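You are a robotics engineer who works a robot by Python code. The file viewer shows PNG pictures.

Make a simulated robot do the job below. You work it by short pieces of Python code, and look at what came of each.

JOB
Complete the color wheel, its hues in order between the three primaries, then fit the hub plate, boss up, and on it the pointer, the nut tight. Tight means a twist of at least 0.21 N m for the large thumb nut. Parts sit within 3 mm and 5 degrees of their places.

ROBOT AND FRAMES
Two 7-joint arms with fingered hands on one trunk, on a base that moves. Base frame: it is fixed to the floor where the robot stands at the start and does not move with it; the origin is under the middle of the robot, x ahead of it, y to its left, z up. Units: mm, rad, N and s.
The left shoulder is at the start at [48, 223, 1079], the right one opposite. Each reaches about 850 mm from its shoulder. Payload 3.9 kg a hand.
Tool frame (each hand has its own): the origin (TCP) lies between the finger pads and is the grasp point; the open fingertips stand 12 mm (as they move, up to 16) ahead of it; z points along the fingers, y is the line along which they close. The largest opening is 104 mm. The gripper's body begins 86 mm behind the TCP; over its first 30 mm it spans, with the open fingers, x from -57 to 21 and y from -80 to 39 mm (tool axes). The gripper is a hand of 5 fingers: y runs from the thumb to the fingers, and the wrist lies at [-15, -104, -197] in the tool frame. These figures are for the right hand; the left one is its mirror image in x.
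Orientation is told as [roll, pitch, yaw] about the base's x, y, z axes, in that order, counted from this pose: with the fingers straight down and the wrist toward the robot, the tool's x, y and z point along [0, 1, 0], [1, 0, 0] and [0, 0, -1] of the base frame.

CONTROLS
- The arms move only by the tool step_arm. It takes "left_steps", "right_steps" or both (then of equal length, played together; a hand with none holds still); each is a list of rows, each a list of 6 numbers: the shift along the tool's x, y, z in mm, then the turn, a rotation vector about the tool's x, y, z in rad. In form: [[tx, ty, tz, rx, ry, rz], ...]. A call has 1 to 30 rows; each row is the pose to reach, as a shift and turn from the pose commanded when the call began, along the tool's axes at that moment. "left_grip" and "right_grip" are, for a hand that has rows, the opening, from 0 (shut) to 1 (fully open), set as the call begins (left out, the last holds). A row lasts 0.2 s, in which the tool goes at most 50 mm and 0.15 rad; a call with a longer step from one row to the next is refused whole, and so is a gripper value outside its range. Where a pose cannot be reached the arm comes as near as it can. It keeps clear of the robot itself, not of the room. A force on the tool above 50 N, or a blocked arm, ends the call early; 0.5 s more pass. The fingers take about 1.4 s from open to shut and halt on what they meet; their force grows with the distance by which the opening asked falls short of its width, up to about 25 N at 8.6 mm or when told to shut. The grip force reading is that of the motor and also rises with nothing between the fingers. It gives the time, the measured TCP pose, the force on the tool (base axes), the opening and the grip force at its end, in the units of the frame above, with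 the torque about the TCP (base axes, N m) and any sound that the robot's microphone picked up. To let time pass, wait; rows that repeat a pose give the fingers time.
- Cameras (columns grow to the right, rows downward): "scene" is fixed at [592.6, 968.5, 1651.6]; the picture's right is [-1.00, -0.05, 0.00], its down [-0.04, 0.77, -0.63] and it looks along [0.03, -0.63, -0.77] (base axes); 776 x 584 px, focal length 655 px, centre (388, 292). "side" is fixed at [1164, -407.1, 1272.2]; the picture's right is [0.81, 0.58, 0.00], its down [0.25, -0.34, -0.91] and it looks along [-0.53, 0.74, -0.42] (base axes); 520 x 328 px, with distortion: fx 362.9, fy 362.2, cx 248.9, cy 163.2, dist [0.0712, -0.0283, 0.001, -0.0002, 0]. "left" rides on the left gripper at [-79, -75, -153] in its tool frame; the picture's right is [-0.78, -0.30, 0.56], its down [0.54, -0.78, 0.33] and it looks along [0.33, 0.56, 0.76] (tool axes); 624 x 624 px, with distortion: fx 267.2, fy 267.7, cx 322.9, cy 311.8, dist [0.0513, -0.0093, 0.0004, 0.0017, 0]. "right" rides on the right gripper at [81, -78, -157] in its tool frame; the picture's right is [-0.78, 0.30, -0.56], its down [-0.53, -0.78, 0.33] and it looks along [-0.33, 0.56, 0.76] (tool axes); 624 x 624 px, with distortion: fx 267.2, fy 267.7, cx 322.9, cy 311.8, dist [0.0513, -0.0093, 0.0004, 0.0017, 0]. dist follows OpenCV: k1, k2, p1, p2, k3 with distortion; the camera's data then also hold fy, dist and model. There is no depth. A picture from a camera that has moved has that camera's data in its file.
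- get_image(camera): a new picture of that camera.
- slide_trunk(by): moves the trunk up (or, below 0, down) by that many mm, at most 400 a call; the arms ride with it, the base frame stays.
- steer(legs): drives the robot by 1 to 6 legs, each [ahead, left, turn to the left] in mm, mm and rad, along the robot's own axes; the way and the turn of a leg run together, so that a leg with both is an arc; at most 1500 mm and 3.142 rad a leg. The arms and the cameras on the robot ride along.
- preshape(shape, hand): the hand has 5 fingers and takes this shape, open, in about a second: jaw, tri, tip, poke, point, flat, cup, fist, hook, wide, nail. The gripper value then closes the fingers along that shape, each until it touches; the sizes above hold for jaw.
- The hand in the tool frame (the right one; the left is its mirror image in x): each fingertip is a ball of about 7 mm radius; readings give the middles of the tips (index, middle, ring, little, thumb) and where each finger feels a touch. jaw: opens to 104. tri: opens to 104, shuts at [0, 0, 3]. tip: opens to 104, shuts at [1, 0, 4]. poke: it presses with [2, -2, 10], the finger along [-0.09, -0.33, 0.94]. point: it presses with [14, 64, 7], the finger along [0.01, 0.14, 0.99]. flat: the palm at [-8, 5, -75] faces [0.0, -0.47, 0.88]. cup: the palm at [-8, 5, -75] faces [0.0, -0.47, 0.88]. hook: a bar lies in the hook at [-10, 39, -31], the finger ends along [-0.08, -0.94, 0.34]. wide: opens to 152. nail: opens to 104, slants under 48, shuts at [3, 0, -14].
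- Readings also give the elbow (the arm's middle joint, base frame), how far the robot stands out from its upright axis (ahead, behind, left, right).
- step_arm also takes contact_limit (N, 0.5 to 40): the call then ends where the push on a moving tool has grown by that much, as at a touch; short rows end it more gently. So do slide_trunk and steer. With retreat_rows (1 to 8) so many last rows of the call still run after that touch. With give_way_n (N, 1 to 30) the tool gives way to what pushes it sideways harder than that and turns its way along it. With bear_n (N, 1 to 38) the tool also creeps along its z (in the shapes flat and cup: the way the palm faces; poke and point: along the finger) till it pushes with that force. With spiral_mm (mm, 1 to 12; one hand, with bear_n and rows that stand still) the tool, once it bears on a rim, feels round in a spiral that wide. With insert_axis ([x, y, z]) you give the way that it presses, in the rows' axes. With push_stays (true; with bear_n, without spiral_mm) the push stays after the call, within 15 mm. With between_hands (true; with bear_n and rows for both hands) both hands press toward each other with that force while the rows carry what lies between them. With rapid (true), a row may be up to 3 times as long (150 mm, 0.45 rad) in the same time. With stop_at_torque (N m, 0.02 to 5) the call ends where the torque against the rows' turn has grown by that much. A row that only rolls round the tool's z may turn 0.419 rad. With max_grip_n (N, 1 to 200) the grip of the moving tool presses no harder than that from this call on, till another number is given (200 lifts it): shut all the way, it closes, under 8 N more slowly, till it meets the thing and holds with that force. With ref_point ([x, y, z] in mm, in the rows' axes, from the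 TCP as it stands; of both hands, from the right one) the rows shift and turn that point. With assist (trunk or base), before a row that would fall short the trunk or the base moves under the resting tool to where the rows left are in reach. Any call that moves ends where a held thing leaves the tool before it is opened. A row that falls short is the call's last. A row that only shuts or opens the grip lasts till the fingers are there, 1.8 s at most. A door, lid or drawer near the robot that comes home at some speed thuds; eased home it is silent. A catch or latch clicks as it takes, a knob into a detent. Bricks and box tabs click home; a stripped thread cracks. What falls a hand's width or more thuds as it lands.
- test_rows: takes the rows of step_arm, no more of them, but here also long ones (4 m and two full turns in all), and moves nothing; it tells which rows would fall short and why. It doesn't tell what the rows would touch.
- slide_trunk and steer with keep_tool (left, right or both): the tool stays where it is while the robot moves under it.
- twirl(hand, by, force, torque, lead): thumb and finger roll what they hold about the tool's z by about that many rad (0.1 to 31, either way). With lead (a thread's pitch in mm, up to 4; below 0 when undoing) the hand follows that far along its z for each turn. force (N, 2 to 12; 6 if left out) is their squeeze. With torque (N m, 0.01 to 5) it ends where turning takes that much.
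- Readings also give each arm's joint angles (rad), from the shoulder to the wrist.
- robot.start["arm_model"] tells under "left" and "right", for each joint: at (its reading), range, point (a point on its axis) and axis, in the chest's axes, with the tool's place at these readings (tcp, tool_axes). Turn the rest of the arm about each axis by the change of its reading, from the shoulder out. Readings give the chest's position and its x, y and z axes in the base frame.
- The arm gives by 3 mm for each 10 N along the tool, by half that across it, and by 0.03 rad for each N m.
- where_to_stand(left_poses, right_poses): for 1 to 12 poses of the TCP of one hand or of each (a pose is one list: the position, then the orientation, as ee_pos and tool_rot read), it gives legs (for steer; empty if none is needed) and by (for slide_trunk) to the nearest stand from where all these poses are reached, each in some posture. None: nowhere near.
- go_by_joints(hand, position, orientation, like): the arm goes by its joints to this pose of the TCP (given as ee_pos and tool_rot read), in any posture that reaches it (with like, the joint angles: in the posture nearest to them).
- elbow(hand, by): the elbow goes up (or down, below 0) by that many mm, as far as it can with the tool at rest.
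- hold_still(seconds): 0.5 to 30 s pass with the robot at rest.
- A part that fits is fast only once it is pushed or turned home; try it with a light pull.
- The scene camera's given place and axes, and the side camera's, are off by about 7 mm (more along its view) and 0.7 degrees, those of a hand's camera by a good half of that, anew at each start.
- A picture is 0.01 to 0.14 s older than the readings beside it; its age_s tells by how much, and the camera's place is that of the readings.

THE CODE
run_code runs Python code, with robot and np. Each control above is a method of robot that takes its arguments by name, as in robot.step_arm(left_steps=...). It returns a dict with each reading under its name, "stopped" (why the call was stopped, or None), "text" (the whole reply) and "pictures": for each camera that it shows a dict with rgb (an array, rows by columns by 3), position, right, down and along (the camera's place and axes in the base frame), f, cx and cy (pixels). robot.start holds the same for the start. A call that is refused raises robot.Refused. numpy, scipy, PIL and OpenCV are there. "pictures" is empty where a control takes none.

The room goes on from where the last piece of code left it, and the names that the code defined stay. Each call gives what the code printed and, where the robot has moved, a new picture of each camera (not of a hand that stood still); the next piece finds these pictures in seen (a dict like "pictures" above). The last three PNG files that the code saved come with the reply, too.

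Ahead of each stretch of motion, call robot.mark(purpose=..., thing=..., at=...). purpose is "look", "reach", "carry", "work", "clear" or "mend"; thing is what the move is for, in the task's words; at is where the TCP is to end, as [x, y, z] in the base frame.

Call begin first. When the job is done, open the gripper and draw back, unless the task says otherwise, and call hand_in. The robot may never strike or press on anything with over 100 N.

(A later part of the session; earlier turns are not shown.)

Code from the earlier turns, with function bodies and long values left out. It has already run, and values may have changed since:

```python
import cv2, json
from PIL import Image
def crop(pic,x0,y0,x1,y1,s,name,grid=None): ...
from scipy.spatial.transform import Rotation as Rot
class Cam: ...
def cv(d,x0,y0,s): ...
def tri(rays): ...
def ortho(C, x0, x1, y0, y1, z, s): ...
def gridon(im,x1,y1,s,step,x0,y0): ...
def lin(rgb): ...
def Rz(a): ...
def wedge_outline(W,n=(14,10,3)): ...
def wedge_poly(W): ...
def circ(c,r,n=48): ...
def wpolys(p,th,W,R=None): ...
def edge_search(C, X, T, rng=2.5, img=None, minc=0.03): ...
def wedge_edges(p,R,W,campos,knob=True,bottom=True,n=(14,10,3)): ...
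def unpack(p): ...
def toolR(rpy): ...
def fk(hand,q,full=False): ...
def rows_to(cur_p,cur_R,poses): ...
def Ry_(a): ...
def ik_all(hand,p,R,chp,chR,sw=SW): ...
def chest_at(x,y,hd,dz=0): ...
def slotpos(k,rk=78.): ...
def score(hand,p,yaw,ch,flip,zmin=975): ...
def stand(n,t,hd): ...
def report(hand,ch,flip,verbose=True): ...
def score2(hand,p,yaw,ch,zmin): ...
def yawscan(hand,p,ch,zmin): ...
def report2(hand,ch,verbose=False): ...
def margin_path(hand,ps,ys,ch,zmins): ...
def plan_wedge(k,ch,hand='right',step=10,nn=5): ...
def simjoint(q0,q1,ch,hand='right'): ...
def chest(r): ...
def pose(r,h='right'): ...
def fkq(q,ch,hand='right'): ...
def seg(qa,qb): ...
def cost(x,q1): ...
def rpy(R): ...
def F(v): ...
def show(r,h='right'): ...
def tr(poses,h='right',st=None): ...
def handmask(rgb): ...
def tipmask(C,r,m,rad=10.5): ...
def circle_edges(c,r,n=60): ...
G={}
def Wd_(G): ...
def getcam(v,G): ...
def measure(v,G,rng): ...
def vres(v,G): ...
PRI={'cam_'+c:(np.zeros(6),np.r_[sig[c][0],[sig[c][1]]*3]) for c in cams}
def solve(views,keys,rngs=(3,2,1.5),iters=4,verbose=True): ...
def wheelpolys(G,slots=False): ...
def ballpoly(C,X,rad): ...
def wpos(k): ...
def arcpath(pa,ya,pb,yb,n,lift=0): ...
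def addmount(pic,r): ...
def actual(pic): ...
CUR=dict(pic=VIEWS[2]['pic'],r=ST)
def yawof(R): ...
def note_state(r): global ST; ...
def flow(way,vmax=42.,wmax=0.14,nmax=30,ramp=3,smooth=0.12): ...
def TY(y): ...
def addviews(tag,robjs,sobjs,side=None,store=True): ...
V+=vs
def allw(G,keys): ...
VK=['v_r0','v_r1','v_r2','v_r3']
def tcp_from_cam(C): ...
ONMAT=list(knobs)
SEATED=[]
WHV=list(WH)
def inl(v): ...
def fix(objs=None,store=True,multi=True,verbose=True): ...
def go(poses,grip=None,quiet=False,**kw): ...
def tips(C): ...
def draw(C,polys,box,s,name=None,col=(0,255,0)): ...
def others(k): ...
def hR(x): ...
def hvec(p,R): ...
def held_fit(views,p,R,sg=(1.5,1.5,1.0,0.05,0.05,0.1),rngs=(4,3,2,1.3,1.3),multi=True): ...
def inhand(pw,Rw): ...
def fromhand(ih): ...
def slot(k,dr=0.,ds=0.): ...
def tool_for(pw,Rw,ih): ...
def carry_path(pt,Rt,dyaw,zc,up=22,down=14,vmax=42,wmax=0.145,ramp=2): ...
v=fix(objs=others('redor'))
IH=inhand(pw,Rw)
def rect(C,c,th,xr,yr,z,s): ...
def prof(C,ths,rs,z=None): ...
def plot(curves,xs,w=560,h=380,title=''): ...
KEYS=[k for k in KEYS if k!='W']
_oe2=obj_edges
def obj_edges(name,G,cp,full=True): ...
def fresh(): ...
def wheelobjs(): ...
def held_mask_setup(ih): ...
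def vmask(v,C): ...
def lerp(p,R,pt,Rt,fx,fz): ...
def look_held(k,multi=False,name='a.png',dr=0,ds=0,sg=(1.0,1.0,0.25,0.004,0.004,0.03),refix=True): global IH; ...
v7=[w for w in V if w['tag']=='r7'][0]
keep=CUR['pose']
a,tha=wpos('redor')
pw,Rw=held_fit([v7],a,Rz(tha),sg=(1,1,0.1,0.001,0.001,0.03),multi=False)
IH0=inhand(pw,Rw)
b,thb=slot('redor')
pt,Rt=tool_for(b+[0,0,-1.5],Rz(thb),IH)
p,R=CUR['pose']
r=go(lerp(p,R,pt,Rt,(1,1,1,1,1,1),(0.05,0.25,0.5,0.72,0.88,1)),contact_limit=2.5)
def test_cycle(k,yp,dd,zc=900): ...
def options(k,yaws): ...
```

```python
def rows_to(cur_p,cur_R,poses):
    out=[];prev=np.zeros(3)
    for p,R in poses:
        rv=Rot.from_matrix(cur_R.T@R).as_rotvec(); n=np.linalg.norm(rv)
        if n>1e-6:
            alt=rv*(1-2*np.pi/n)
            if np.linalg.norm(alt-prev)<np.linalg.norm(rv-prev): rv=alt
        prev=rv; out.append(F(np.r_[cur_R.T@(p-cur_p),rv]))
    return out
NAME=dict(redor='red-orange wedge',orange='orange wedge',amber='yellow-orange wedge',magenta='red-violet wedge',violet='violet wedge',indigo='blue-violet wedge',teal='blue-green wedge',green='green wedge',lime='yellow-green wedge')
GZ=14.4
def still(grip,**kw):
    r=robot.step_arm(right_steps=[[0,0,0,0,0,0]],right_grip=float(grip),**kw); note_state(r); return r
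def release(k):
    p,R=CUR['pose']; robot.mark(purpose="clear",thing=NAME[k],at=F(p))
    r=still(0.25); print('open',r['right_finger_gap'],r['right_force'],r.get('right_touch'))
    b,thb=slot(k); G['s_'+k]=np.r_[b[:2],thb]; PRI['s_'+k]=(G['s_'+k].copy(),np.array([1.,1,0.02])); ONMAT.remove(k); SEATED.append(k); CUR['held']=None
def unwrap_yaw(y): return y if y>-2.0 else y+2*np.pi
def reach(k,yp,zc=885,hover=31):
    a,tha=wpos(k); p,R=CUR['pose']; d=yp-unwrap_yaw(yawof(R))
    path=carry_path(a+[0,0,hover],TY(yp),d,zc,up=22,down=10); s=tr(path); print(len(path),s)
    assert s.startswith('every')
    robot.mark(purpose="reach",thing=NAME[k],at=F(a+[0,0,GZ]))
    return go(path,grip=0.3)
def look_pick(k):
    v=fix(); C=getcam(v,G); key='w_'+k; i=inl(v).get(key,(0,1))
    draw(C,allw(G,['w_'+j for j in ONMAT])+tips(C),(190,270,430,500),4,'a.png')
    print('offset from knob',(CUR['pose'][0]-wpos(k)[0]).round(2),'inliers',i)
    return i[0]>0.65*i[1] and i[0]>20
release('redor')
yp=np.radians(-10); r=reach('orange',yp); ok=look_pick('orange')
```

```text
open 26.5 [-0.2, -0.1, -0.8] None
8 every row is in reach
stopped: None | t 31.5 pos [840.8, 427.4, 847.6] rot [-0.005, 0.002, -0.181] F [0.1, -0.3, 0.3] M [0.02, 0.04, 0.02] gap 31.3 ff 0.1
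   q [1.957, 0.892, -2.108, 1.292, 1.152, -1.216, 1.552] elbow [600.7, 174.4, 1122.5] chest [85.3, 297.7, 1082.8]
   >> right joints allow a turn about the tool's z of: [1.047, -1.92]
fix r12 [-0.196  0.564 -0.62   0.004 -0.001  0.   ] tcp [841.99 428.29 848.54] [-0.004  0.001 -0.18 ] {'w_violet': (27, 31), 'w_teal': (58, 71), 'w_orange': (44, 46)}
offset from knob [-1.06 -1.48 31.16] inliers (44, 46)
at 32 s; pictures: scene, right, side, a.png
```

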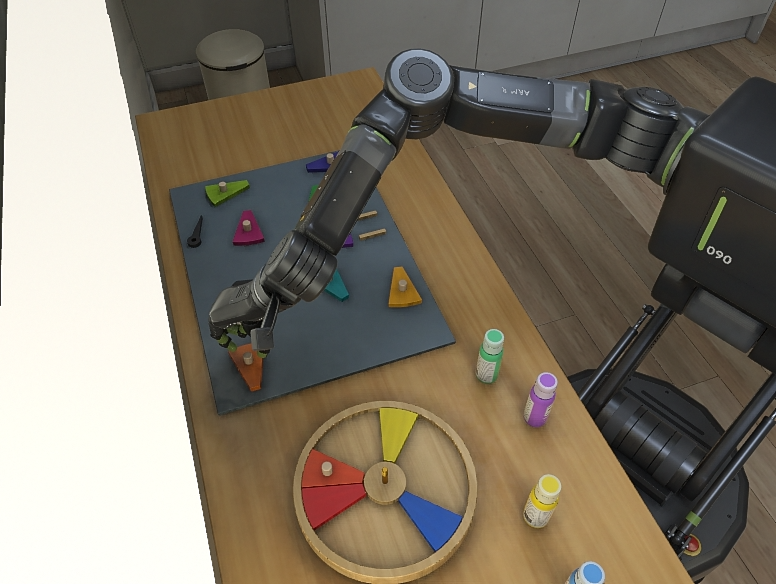

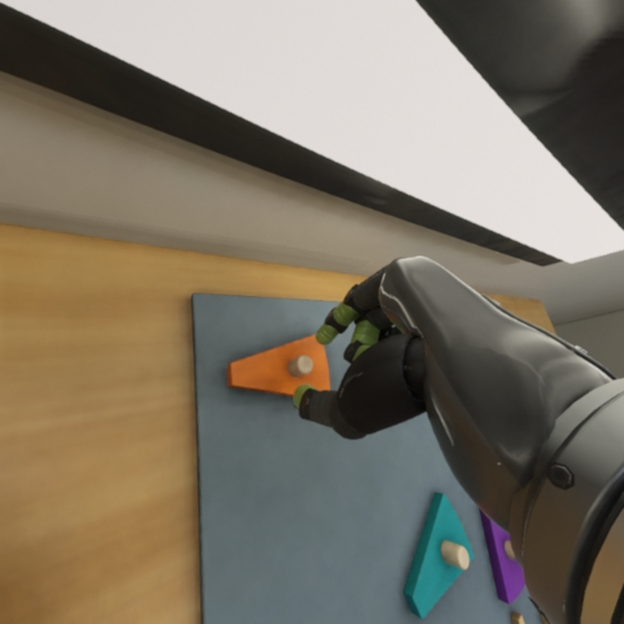

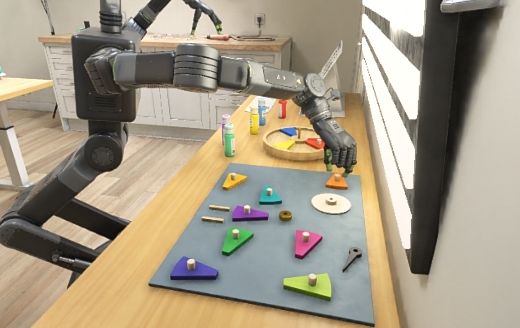

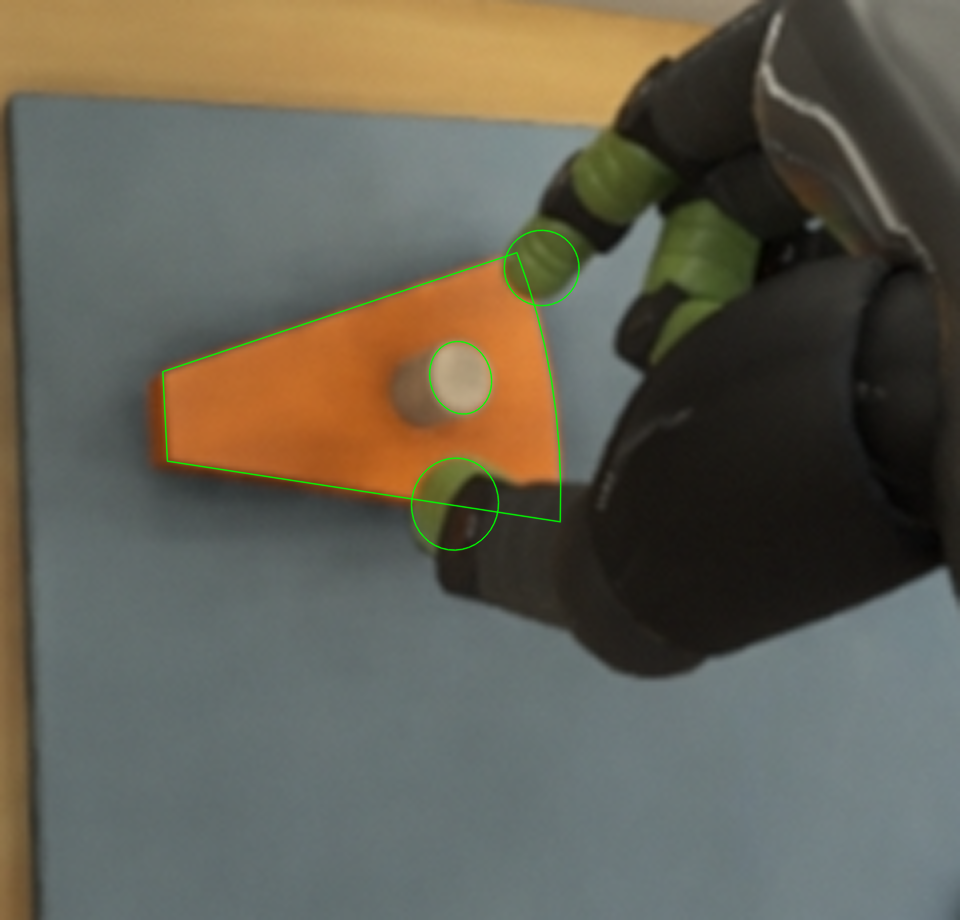

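```python
def scene_check(name='b.png',pic=None):
    pic=pic or robot.get_image(camera='scene')['pictures']['scene']; vs=dict(cam='scene',tag='chk',pic=pic,objs=list(WHV))
    old=G['wheel'].copy(); PRI['wheel']=(old.copy(),np.array([3,3,1e-3,0.05])); solve([vs],['wheel'],rngs=(3,1.5),iters=2,verbose=False); dw=G['wheel']-old; G['wheel']=old; del PRI['wheel']
    print('wheel shift',dw.round(3),inl(vs))
    vs['objs']=['s_'+k for k in SEATED]
    if SEATED:
        solve([vs],vs['objs'],rngs=(2,1.3),iters=2,verbose=False)
        for k in SEATED:
            b,thb=slot(k); x=G['s_'+k]; print('  ',k,(Rz(-thb)@np.r_[x[:2]-b[:2]-dw[:2],0])[:2].round(2),np.degrees(x[2]-thb-dw[3]).round(2),inl(vs).get('s_'+k))
    C=getcam(vs,G); Image.fromarray(rect(C,G['wheel'],-np.pi/2,(-128,128),(-128,128),G['wheel'][2],3.5)).save(name)
def grasp(k,yp):
    global IH0,IH
    a,tha=wpos(k); p,R=CUR['pose']
    r=go(lerp(p,R,a+[0,0,GZ],TY(yp),(0.7,1,1,1),(0.25,0.6,0.88,1)),contact_limit=4,quiet=True); 
    if r['stopped']: show(r); return False
    v=fix(multi=False,verbose=False); err=CUR['pose'][0]-a-[0,0,GZ]; i=inl(v).get('w_'+k,(0,1)); print('at knob, err',err.round(2),i,r.get('right_touch'))
    if np.linalg.norm(err)>2.5 or i[0]<0.6*i[1]: return False
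    if np.linalg.norm(err)>0.9: r=go([(a+[0,0,GZ],TY(yp))],grip=0,max_grip_n=10,quiet=True)
    r=still(0,max_grip_n=10); print('pinch',r['right_finger_gap'],r['right_finger_force'],r['right_force'],r.get('right_touch'))
    if not(5<r['right_finger_gap']<13 and r['right_finger_force']>6): return False
    v=fix(objs=others(k),multi=False,verbose=False)
    pw,Rw=held_fit([v],a,Rz(tha),sg=(1,1,0.3,0.001,0.001,0.03),multi=False); IH0=IH=inhand(pw,Rw); CUR['held']=IH0; print('IH0',IH0[0].round(2),(pw-a).round(2))
    return True
def carry(k,sign,zc=888,hover=7.5,**kw):
    a,tha=wpos(k); b,thb=slot(k); d=(thb-tha)%(2*np.pi)-(2*np.pi if sign<0 else 0)
    pt,Rt=tool_for(b+[0,0,8.9+hover],Rz(thb),IH0); path=carry_path(pt,Rt,d,zc,down=12,**kw); s=tr(path); print(len(path),round(np.degrees(yawof(Rt))),s); assert s.startswith('every')
    robot.mark(purpose="carry",thing=NAME[k],at=F(tool_for(b,Rz(thb),IH0)[0]))
    r=go(path); return look_held(k,multi=True)
scene_check(pic=seen['scene'])
if grasp('orange',yp): e,ang=carry('orange',+1)
```

```text
wheel shift [ 0.071 -0.017  0.     0.   ] {'prim0': (28, 28), 'prim1': (21, 28), 'prim2': (28, 28), 'rimo': (62, 72), 'rimi': (45, 48), 'hubc': (23, 23), 'stud': (12, 12)}
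   redor [ 0.9  -0.54] -0.05 (56, 58)
at knob, err [ 0.02  0.93 -0.14] (36, 38) None
pinch 9.3 6.7 [0.8, 0.4, 0.0] [[1.2, 7.8, 4.7], None, None, None, [-1.0, -6.3, 3.4]]
held [843.643 427.412 817.264   0.      0.     -1.145] sd [0.128 0.102 0.248 0.001 0.001 0.004] [(36, 37)]
IH0 [-1.36  0.85 13.01] [ 0.6  -2.35 -0.12]
8 18 every row is in reach
stopped: None | t 37.0 pos [685.3, 572.0, 861.8] rot [0.001, 0.0, 0.319] F [-0.9, -0.5, 0.5] M [0.0, -0.02, -0.05] gap 11.2 ff 4.4
   q [1.998, 0.7, -2.051, 1.6, 1.117, -1.196, 1.555] elbow [593.3, 236.4, 1142.8] chest [84.6, 299.8, 1080.5]
   >> right_touch: [[1.9, 7.8, 3.8], -, -, -, [1.2, -6.6, 2.7]]
   >> right joints allow a turn about the tool's z of: [1.745, -2.269]
fix r15 [ 1.65   0.67   0.366 -0.001 -0.005  0.002] tcp [684.87 573.17 862.29] [0.004 0.003 0.319] {'s_redor': (31, 42), 'prim0': (28, 28), 'prim1': (25, 28), 'prim2': (15, 15), 'rimo': (32, 32), 'rimi': (15, 20), 'hubc': (17, 20), 'stud': (7, 8)}
held [685.818 573.488 849.138   0.01    0.005  -0.676] sd [0.136 0.095 0.218 0.004 0.004 0.005] [(26, 33)]
IH [-0.04  1.05 13.15] dIH [1.32 0.2  0.14] [0.15 0.24 1.43] | err radial,side,z [-1.08  2.68 18.17] tilt,tilt,yaw deg [ 0.3   0.59 -1.54]
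at 37 s; pictures: scene, right, side, b.png, a.png
```

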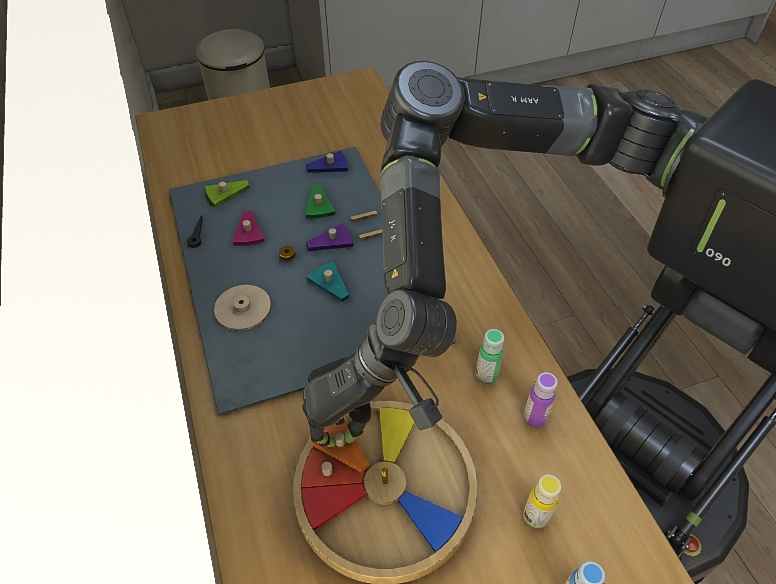

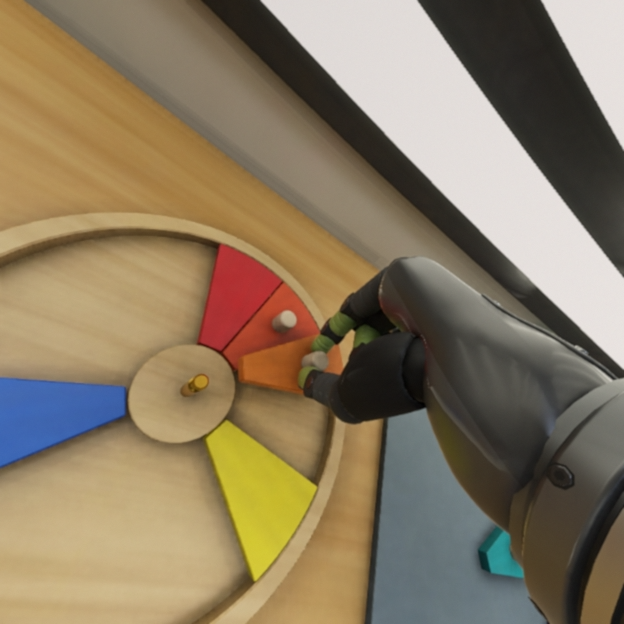

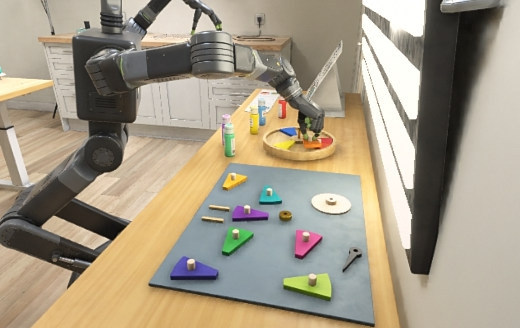

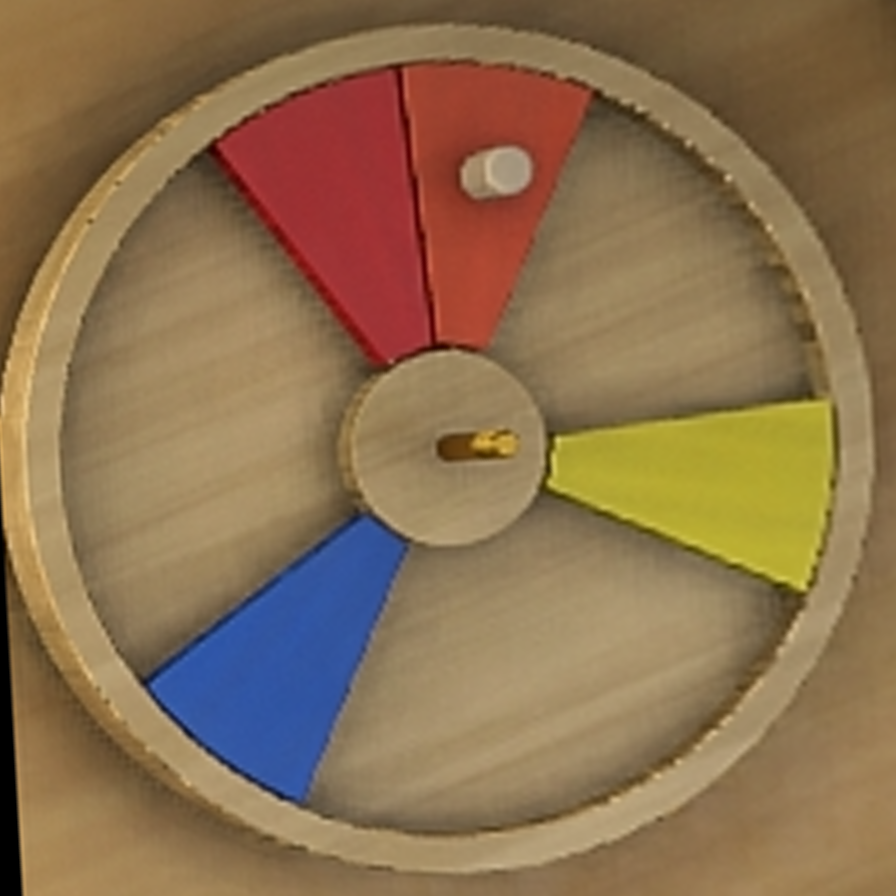

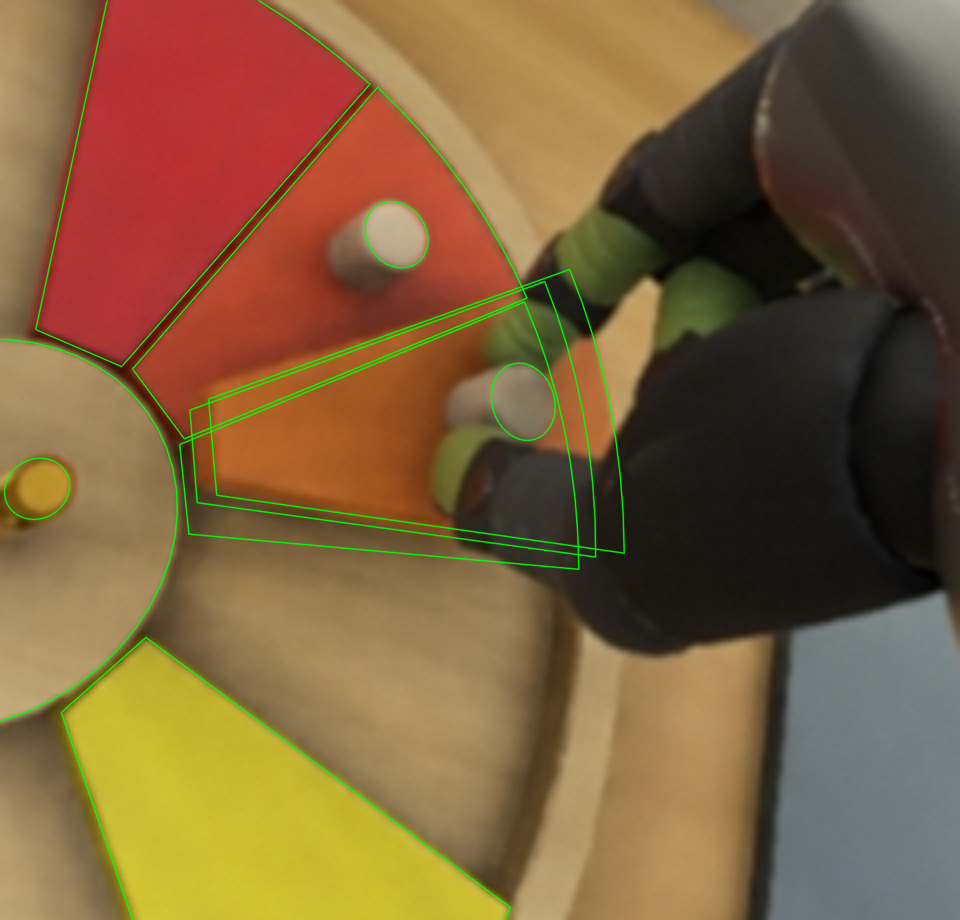

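```python
vg=V[-2]; vh=V[-1]
c1=crop(vg['pic'],215,310,365,420,5,'a.png'); c2=crop(vh['pic'],215,310,365,420,5,'a.png')
def held_fit(views,p,R,sg=(1.5,1.5,1.0,0.05,0.05,0.1),rngs=(4,3,2,1.3,1.3),multi=True):
    key='h_'+views[0]['tag']; x0=hvec(p,R); PRI[key]=(x0.copy(),np.array(sg,float)); vv=[]
    for v in views:
        w=dict(v); w['objs']=[key]; w.pop('M',None); vv.append(w)
    best=None
    starts=[(0,0,0)]
    if multi: starts+=[(0,0,t) for t in (-.14,-.09,-.045,.045,.09,.14)]+[(1.5,0,0),(-1.5,0,0),(0,1.5,0),(0,-1.5,0)]
    for d in starts:
        G[key]=x0+[d[0],d[1],0,0,0,d[2]]; solve(vv,[key],rngs=rngs,iters=2,verbose=False); sc=sum(inl(w).get(key,(0,0))[0] for w in vv)
        if best is None or sc>best[0]: best=(sc,G[key].copy())
    G[key]=best[1]; sd=solve(vv,[key],rngs=(1.3,),iters=2,verbose=False); x=G[key]
    print('held',x.round(3),'sd',sd[key].round(3),[inl(w).get(key) for w in vv]); CUR['hviews']=vv
    return x[:3].copy(),hR(x)
def scene_view(tag):
    pic=robot.get_image(camera='scene')['pictures']['scene']; hsv=cv2.cvtColor(np.ascontiguousarray(pic['rgb']),cv2.COLOR_RGB2HSV)
    m=((hsv[...,1]<70)&(hsv[...,2]<115))|(hsv[...,2]<35); m=cv2.morphologyEx(m.astype(np.uint8),cv2.MORPH_OPEN,np.ones((3,3),np.uint8))
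    Cs=Cam(pic,G['cam_scene']); m=tipmask(Cs,CUR['r'],m,rad=9)
    return dict(cam='scene',tag=tag,pic=pic,objs=[],mask=cv2.dilate(m,np.ones((3,3),np.uint8)),sig=0.35)
vsn=scene_view(vh['tag'])
pw,Rw=held_fit([vh,vsn],*fromhand(IH0),sg=(2,2,1.5,0.06,0.06,0.15),rngs=(3,2,1.3))
IH=inhand(pw,Rw); print(IH[0],np.degrees(Rot.from_matrix(IH[1]@IH0[1].T).as_rotvec()))
c3=draw(getcam(vh,G),wpolys(pw,0,Wd_(G),Rw),(215,310,365,420),5); c4=draw(getcam(vsn,G),wpolys(pw,0,Wd_(G),Rw),(302,420,377,475),10)
Image.fromarray(np.vstack([np.hstack([c1,c2]),np.hstack([c3,c4])])).save('a.png')
```

```text
held [685.645 573.248 848.78    0.071  -0.026  -0.737] sd [0.086 0.082 0.187 0.009 0.008 0.003] [(31, 36), (73, 78)]
[-0.217  0.808 13.507] [-2.509  3.092  4.891]
at 37 s; pictures: a.png
```

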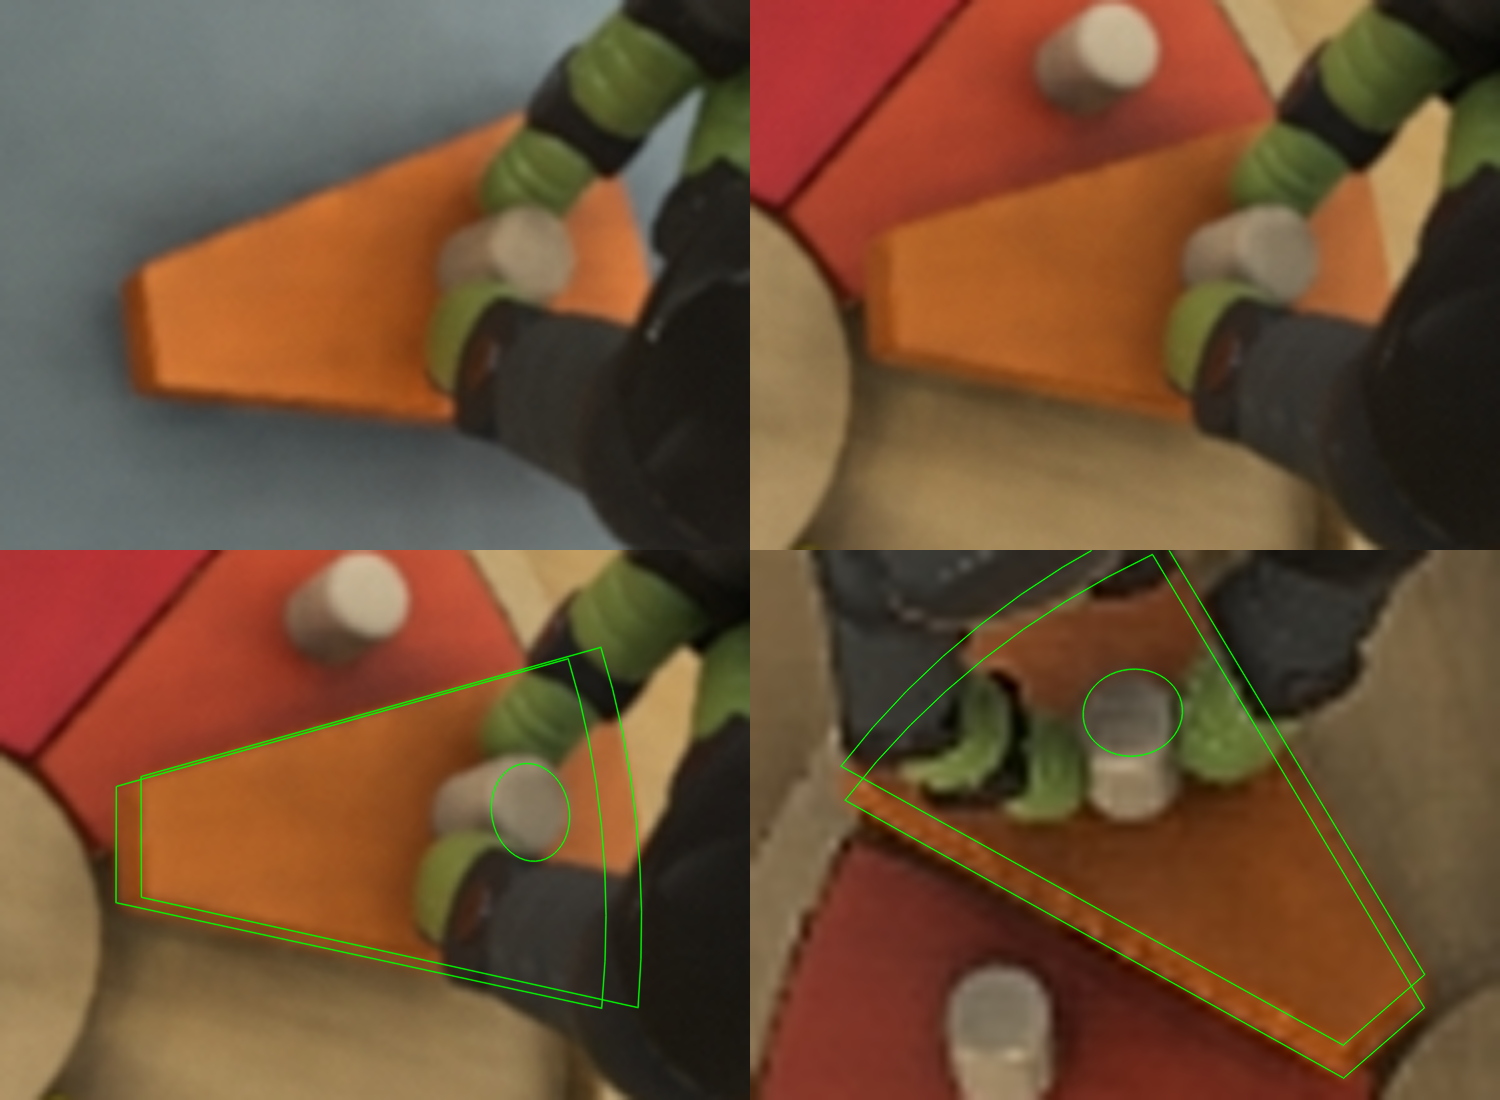

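```python
def greenmask(rgb,C,r,pose_,rad=13):
    hsv=cv2.cvtColor(np.ascontiguousarray(rgb),cv2.COLOR_RGB2HSV); g=(hsv[...,0]>27)&(hsv[...,0]<56)&(hsv[...,1]>80)
    m=np.zeros(rgb.shape[:2],np.uint8); p,R=pose_; ft=np.array(r['right_fingertips'])
    for i in range(5):
        for back in ((0,8,16,24) if i in (0,4) else (0,-10)):
            X=p+R@(ft[i]+[0,(0.6 if i==0 else -0.35)*back,-back]); uv=C.proj(X); dd=np.linalg.norm(X-C.pos); cv2.circle(m,(int(uv[0]),int(uv[1])),int((rad if back else rad-3.5)*C.fx/dd+1),1,-1)
    return (g&(m>0)).astype(np.uint8)
_vm=vmask
def vmask(v,C):
    if v['cam']=='right' and any(o.startswith('h_') for o in v['objs']):
        if 'hm' not in v: v['hm']=cv2.dilate(handmask(v['pic']['rgb'])|greenmask(v['pic']['rgb'],C,v['r'],tcp_from_cam(C)),np.ones((5,5),np.uint8))
        return v['hm']
    return _vm(v,C)
def scene_view(tag):
    pic=robot.get_image(camera='scene')['pictures']['scene']; hsv=cv2.cvtColor(np.ascontiguousarray(pic['rgb']),cv2.COLOR_RGB2HSV); Cs=Cam(pic,G['cam_scene'])
    m=((hsv[...,1]<75)&(hsv[...,2]<85))|(hsv[...,2]<25); m=cv2.morphologyEx(m.astype(np.uint8),cv2.MORPH_OPEN,np.ones((3,3),np.uint8))
    m|=greenmask(pic['rgb'],Cs,CUR['r'],CUR['pose'])
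    return dict(cam='scene',tag=tag,pic=pic,objs=[],mask=cv2.dilate(m,np.ones((3,3),np.uint8)),sig=0.35)
def held_edges(p,R,W,cp):
    P,N=wedge_outline(W,(22,16,5)); T=np.c_[-N[:,1],N[:,0],N[:,2]]; cl=(cp-p)@R
    facing=np.einsum('ij,ij->i',N,cl-P)/np.linalg.norm(cl-P,axis=1); f=267. if np.linalg.norm(cl)<500 else 655.
    sep=facing*W['h']*f/np.linalg.norm(cl)
    v=cl-P; s=np.clip(-(P[:,0]*v[:,0]+P[:,1]*v[:,1])/(v[:,0]**2+v[:,1]**2),0,(W['hk']+2)/v[:,2]); q=P+v*s[:,None]; free=np.hypot(q[:,0],q[:,1])>W['a']+3
    X=[P,P-[0,0,W['h']]];TT=[T,T];vis=[free&((sep<0.7)|(sep>2.2)),sep>2.2]
    a=np.linspace(0,2*np.pi,28,endpoint=False); d=np.c_[np.cos(a),np.sin(a),0*a]; t=np.c_[-d[:,1],d[:,0],d[:,2]]; u=d@cl/np.linalg.norm(cl[:2])
    X+=[d*W['a']+[0,0,W['hk']],d*W['a']];TT+=[t,t];vis+=[(u<0.1)|(u>0.6),u>0.3]
    e=np.array([-cl[1],cl[0],0]);e/=np.linalg.norm(e)
    X.append(np.array([sg*e*W['a']+[0,0,W['hk']*f_] for sg in(1,-1) for f_ in (0.2,0.4,0.6,0.8)]));TT.append(np.tile([0,0,1.],(8,1)));vis.append(np.ones(8,bool))
    return p+np.vstack(X)@R.T,np.vstack(TT)@R.T,np.concatenate(vis)
_oe3=obj_edges
def obj_edges(name,G,cp,full=True):
    if name.startswith('h_'): x=G[name]; return held_edges(x[:3],hR(x),Wd_(G),cp)
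    return _oe3(name,G,cp,full)
def held_pics(pw,Rw,extra=(),name='a.png'):
    ims=[]
    for w in CUR['hviews']:
        C=getcam(w,G); uv=C.proj(pw+Rw@[-8,0,0]).astype(int); h=80 if w['cam']=='right' else 40; s=800//(2*h)
        x0=int(np.clip(uv[0]-h,0,C.rgb.shape[1]-2*h)); y0=int(np.clip(uv[1]-h,0,C.rgb.shape[0]-2*h))
        c=draw(C,wpolys(pw,0,Wd_(G),Rw)[::2]+list(extra),(x0,y0,x0+2*h,y0+2*h),s)
        for key,(m,n,ok) in w['M'].items():
            for u in m[ok]: cv2.circle(c,(int((u[0]-x0+.5)*s),int((u[1]-y0+.5)*s)),2,(0,255,255),-1)
        ims.append(c)
    Image.fromarray(np.hstack(ims)).save(name)
vsn=scene_view(vh['tag'])
pw,Rw=held_fit([vh,vsn],*fromhand(IH0),sg=(2,2,1.0,0.03,0.03,0.15),rngs=(3,2,1.3))
IH=inhand(pw,Rw); print(IH[0],np.degrees(Rot.from_matrix(IH[1]@IH0[1].T).as_rotvec())); held_pics(pw,Rw)
```

```text
held [685.726 573.336 848.835   0.048  -0.014  -0.728] sd [0.081 0.069 0.153 0.007 0.006 0.002] [(41, 54), (82, 95)]
[-0.159  0.911 13.452] [-1.462  2.027  4.381]
at 37 s; pictures: a.png
```

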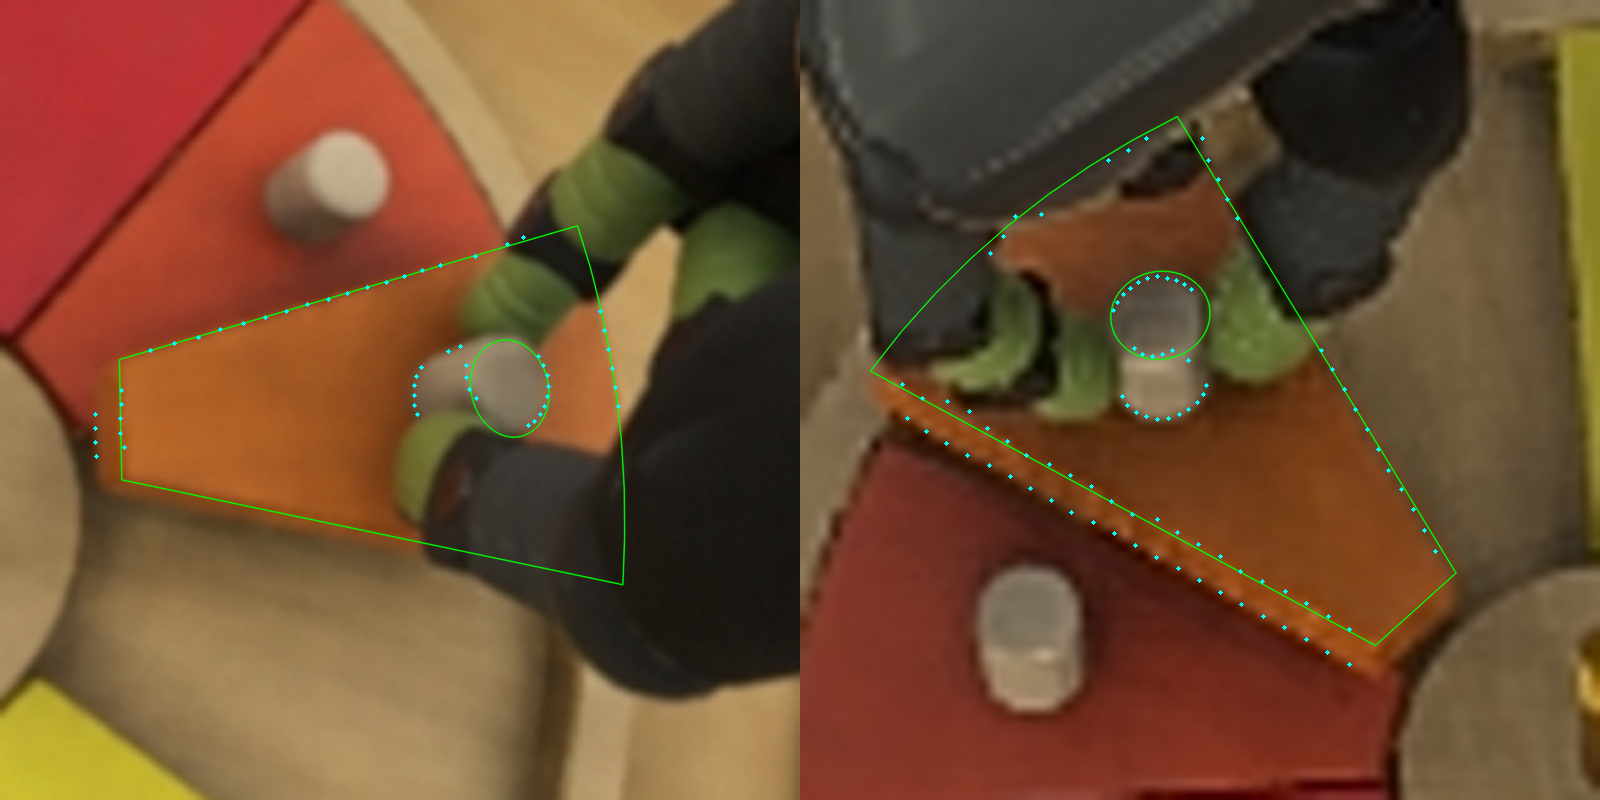

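```python
G['W'][5]=6.35
def report_held(k,pw,Rw,dr=0,ds=0):
    b,thb=slot(k,dr,ds); pb=pw-Rw[:,2]*8.9+[0,0,8.9]; e=Rz(-thb)@(pb-b); x=hvec(pw,Rw); ang=np.degrees([*(Rz(-thb)@np.r_[x[3:5],0])[:2],(x[5]-thb+np.pi)%(2*np.pi)-np.pi])
    print('IH',IH[0].round(2),'dIH',(IH[0]-IH0[0]).round(2),np.degrees(Rot.from_matrix(IH[1]@IH0[1].T).as_rotvec()).round(2),'| err radial,side,z',e.round(2),'tilt,tilt,yaw deg',ang.round(2)); return e,ang
def look_held(k,multi=False,name='a.png',dr=0,ds=0,scene=True):
    global IH
    CUR['held']=IH; v=fix(objs=wheelobjs(),multi=multi,verbose=False); i=inl(v); print('fix',CUR['pose'][0].round(2),G['v_'+v['tag']].round(3),sum(a for a,b in i.values()),sum(b for a,b in i.values()))
    vs=[v]+([scene_view(v['tag'])] if scene else [])
    pw,Rw=held_fit(vs,*fromhand(IH),sg=(1.5,1.5,0.6,0.012,0.012,0.12) if multi else (0.7,0.7,0.3,0.006,0.006,0.03),rngs=(3,2,1.3) if multi else (2,1.3),multi=multi); IH=inhand(pw,Rw); CUR['held']=IH
    held_pics(pw,Rw,name=name); return report_held(k,pw,Rw,dr,ds)
def lower(k,dr=0,ds=0,h=2.2):
    b,thb=slot(k,dr,ds); pt,Rt=tool_for(b+[0,0,8.9+h],Rz(thb),IH); p,R=CUR['pose']
    r=go(lerp(p,R,pt,Rt,(0.55,0.95,1),(0.35,0.75,1)),contact_limit=3,quiet=True); print('lower',r['stopped'],r['right_force'],r['right_finger_force'])
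    return look_held(k,dr=dr,ds=ds)
def seat(k,dr=0,ds=0,depth=1.6):
    b,thb=slot(k,dr,ds); pt,Rt=tool_for(b+[0,0,-depth],Rz(thb),IH); p,R=CUR['pose']; pz=pt[2]
    r=go(lerp(p,R,pt,Rt,(1,1,1,1,1,1),(0.04,0.22,0.48,0.72,0.88,1)),contact_limit=2.5,quiet=True)
    CUR['held']=IH; v=fix(objs=wheelobjs(),multi=False,verbose=False); pw,Rw=fromhand(IH)
    print('seat',r['stopped'],r['right_force'],r['right_moment'],r['right_finger_force'],'height over seat',round(pw[2]-b[2],2)); report_held(k,pw,Rw,dr,ds)
    C=getcam(v,G); c1=draw(C,[],(200,270,400,470),4); sp=robot.get_image(camera='scene')['pictures']['scene']; Cs=Cam(sp,G['cam_scene'])
    c2=rect(Cs,G['wheel'],-np.pi/2,(-125,125),(-125,125),G['wheel'][2],3.2); Image.fromarray(np.hstack([c1,c2[:800,:800]])).save('b.png')
    return r
pw,Rw=held_fit([vh,vsn],*fromhand(IH0),sg=(2,2,1.0,0.012,0.012,0.15),rngs=(3,2,1.3)); IH=inhand(pw,Rw); report_held('orange',pw,Rw)
e,ang=lower('orange',ds=-0.15)
if np.abs(e[:2]).max()<1.5 and np.abs(ang).max()<2.5: r=seat('orange',ds=-0.15)
```

```text
held [685.754 573.341 848.908   0.029   0.     -0.728] sd [0.081 0.071 0.155 0.006 0.005 0.002] [(47, 53), (82, 95)]
IH [-0.16  0.94 13.38] dIH [1.2  0.09 0.37] [-0.4   1.21  4.4 ] | err radial,side,z [-1.2   2.74 17.95] tilt,tilt,yaw deg [ 1.33  1.02 -4.52]
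lower None [0.4, 0.0, 0.6] 4.6
fix [684.37 570.1  855.15] [ 0.283  0.897  0.73   0.001 -0.002  0.003] 164 192
held [685.483 569.94  841.429  -0.005   0.003  -0.646] sd [0.081 0.065 0.136 0.004 0.004 0.003] [(51, 56), (58, 64)]
IH [-0.27  1.12 13.72] dIH [1.09 0.27 0.71] [-0.08  0.88  4.29] | err radial,side,z [ 0.81 -0.25 10.46] tilt,tilt,yaw deg [-0.34 -0.06  0.23]
seat None [-0.4, -1.5, 1.1] [-0.01, -0.02, 0.01] 4.5 height over seat -0.72
IH [-0.27  1.12 13.72] dIH [1.09 0.27 0.71] [-0.08  0.88  4.29] | err radial,side,z [-0.4  -0.53 -0.72] tilt,tilt,yaw deg [-0.35 -0.06  0.19]
at 39 s; pictures: scene, right, side, a.png, b.png
```

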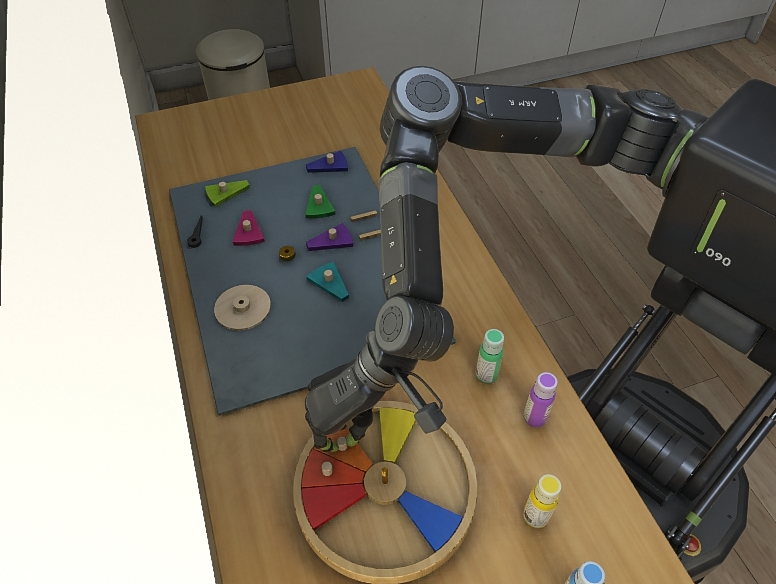

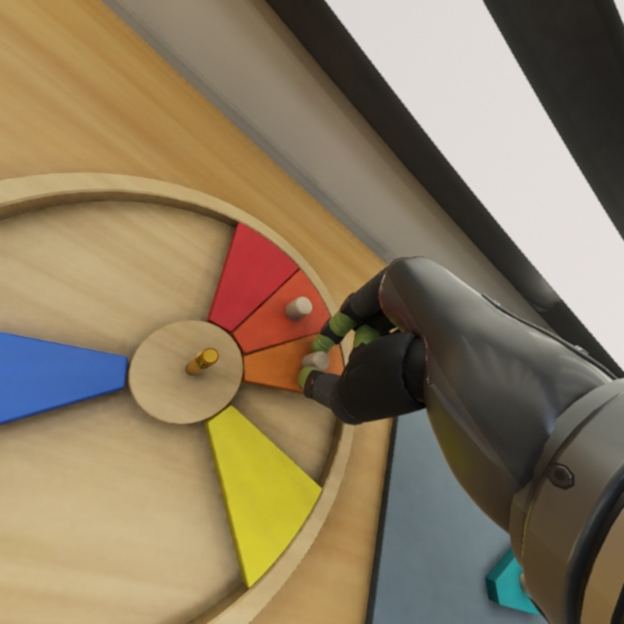

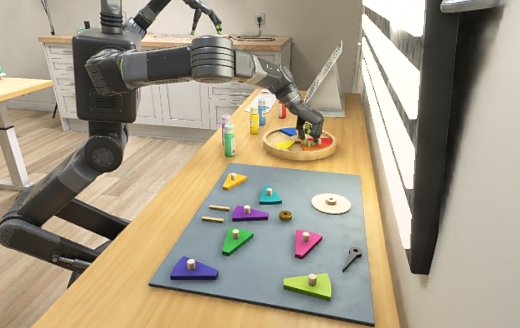

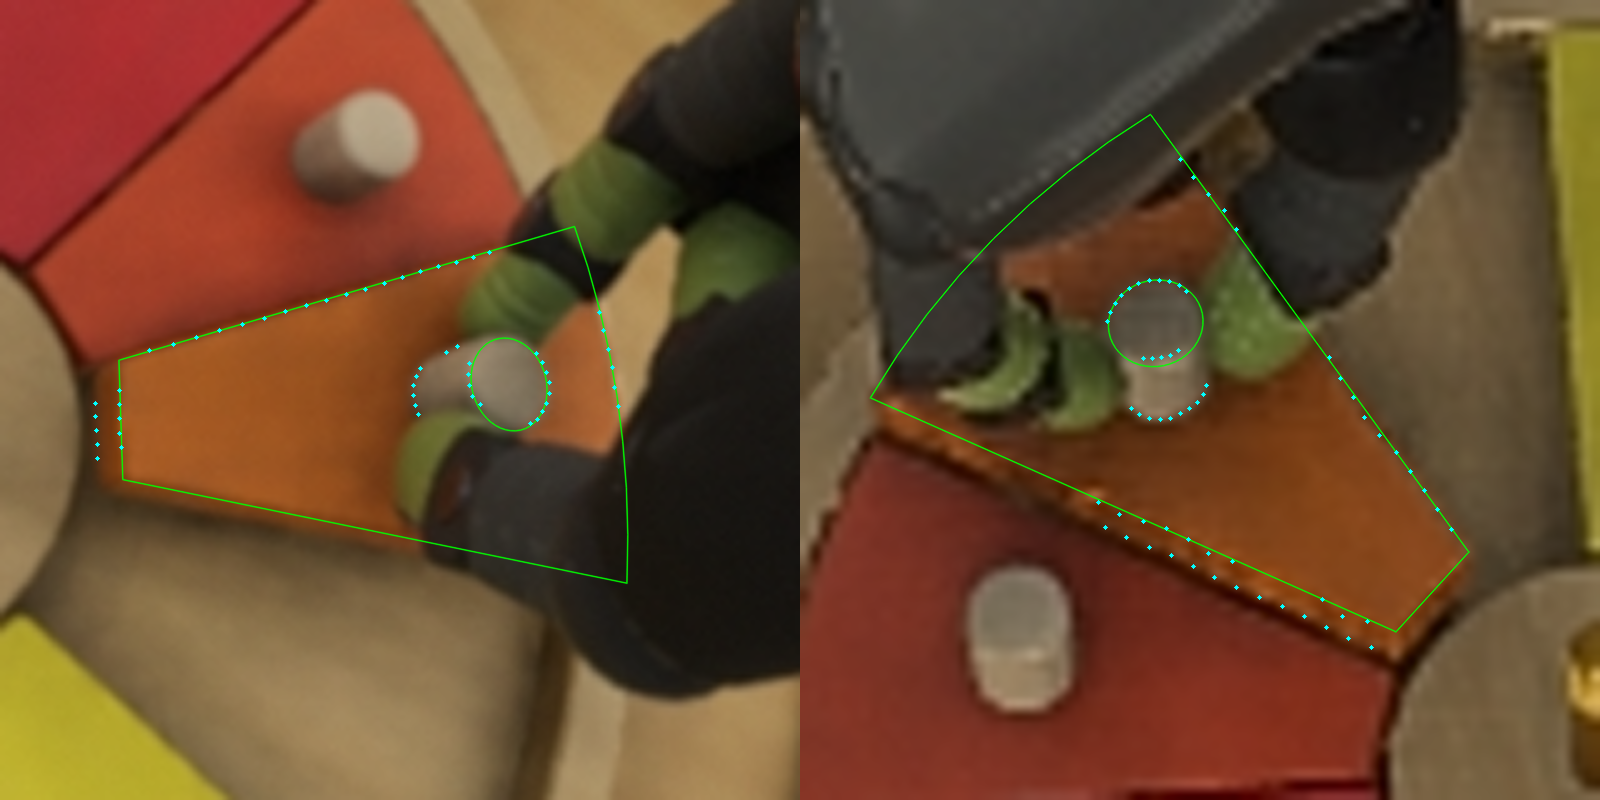

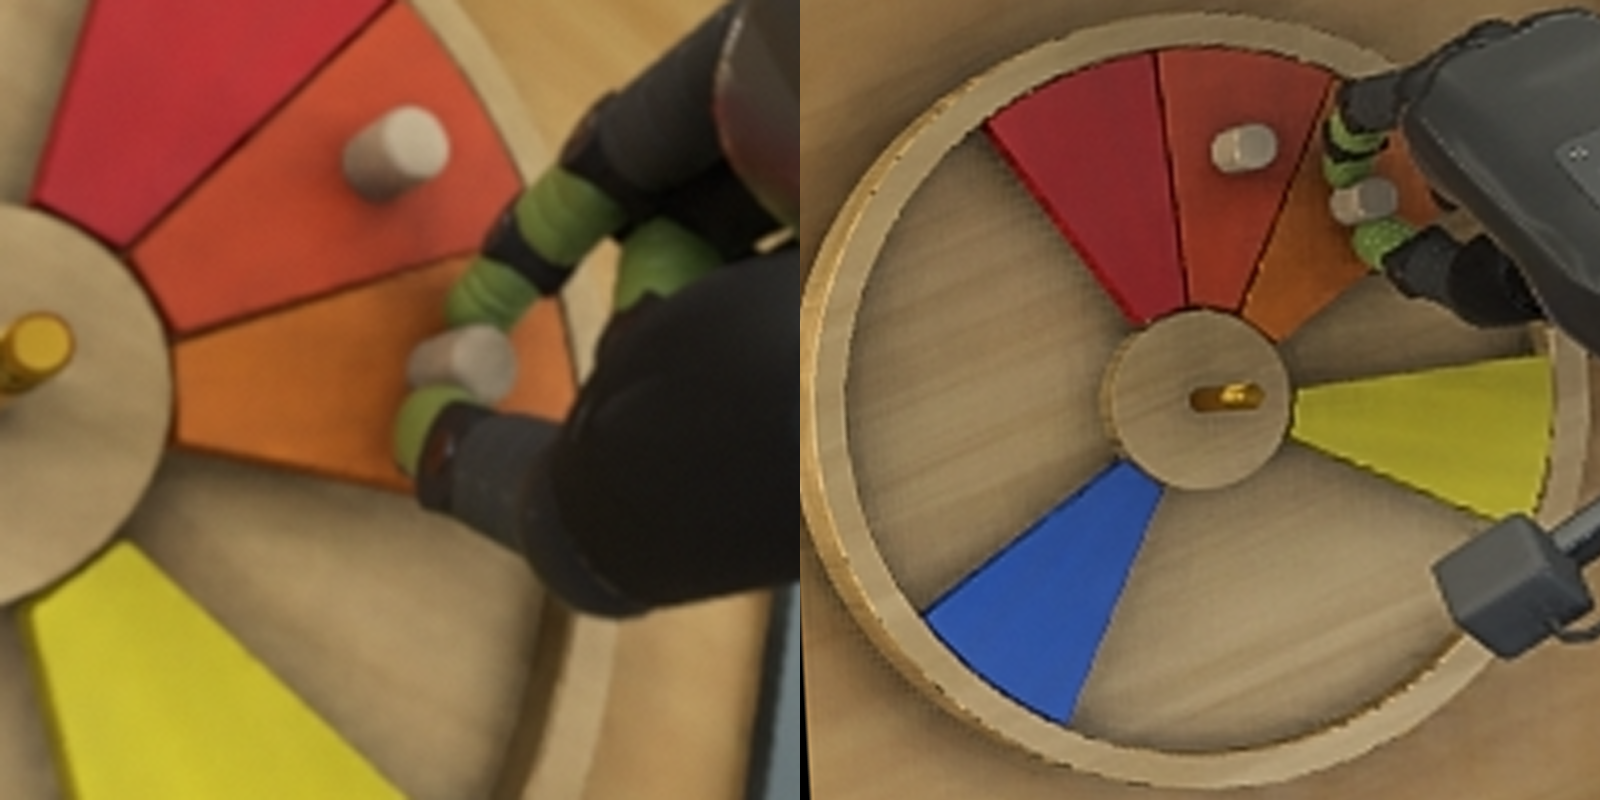

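```python
options('magenta',(30,45,60)); options('lime',(-40,-25,-10))
release('orange')
yp=np.radians(42); r=reach('magenta',yp); ok=look_pick('magenta'); scene_check()
```

```text
magenta 30 -20 every row is in reach
magenta 45 -5 every row is in reach
magenta 60 10 every row is in reach
lime -40 162 every row is in reach
lime -25 177 every row is in reach
lime -10 192 every row is in reach
open 30.1 [-0.5, -0.7, 1.4] [[3.6, 26.9, 11.9], None, None, None, None]
14 every row is in reach
stopped: None | t 44.9 pos [897.7, 146.1, 850.9] rot [-0.005, -0.007, 0.726] F [0.2, 0.3, -0.1] M [-0.01, -0.02, -0.03] gap 30.9 ff 0.0
   q [1.969, 1.536, -1.981, 1.07, 1.932, -0.852, -0.489] elbow [534.3, -23.8, 1082.2] chest [84.6, 296.0, 1085.6]
   >> right joints allow a turn about the tool's z of: [2.443, -0.524]
fix r18 [ 0.82  -1.729  0.307  0.     0.001  0.001] tcp [897.48 147.5  849.3 ] [-0.005 -0.007  0.726] {'w_lime': (39, 43), 'w_green': (20, 22), 'w_magenta': (29, 36), 'w_violet': (3, 17), 'w_teal': (9, 10), 'plate': (48, 48)}
offset from knob [-1.87 -0.77 31.92] inliers (29, 36)
wheel shift [ 0.124 -0.085  0.    -0.   ] {'prim0': (28, 28), 'prim1': (19, 28), 'prim2': (28, 28), 'rimo': (57, 72), 'rimi': (43, 48), 'hubc': (23, 23), 'stud': (12, 12)}
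   redor [ 0.81 -0.64] 0.09 (53, 58)
   orange [1.02 0.2 ] 0.2 (57, 58)
at 45 s; pictures: scene, right, side, a.png, b.png
```

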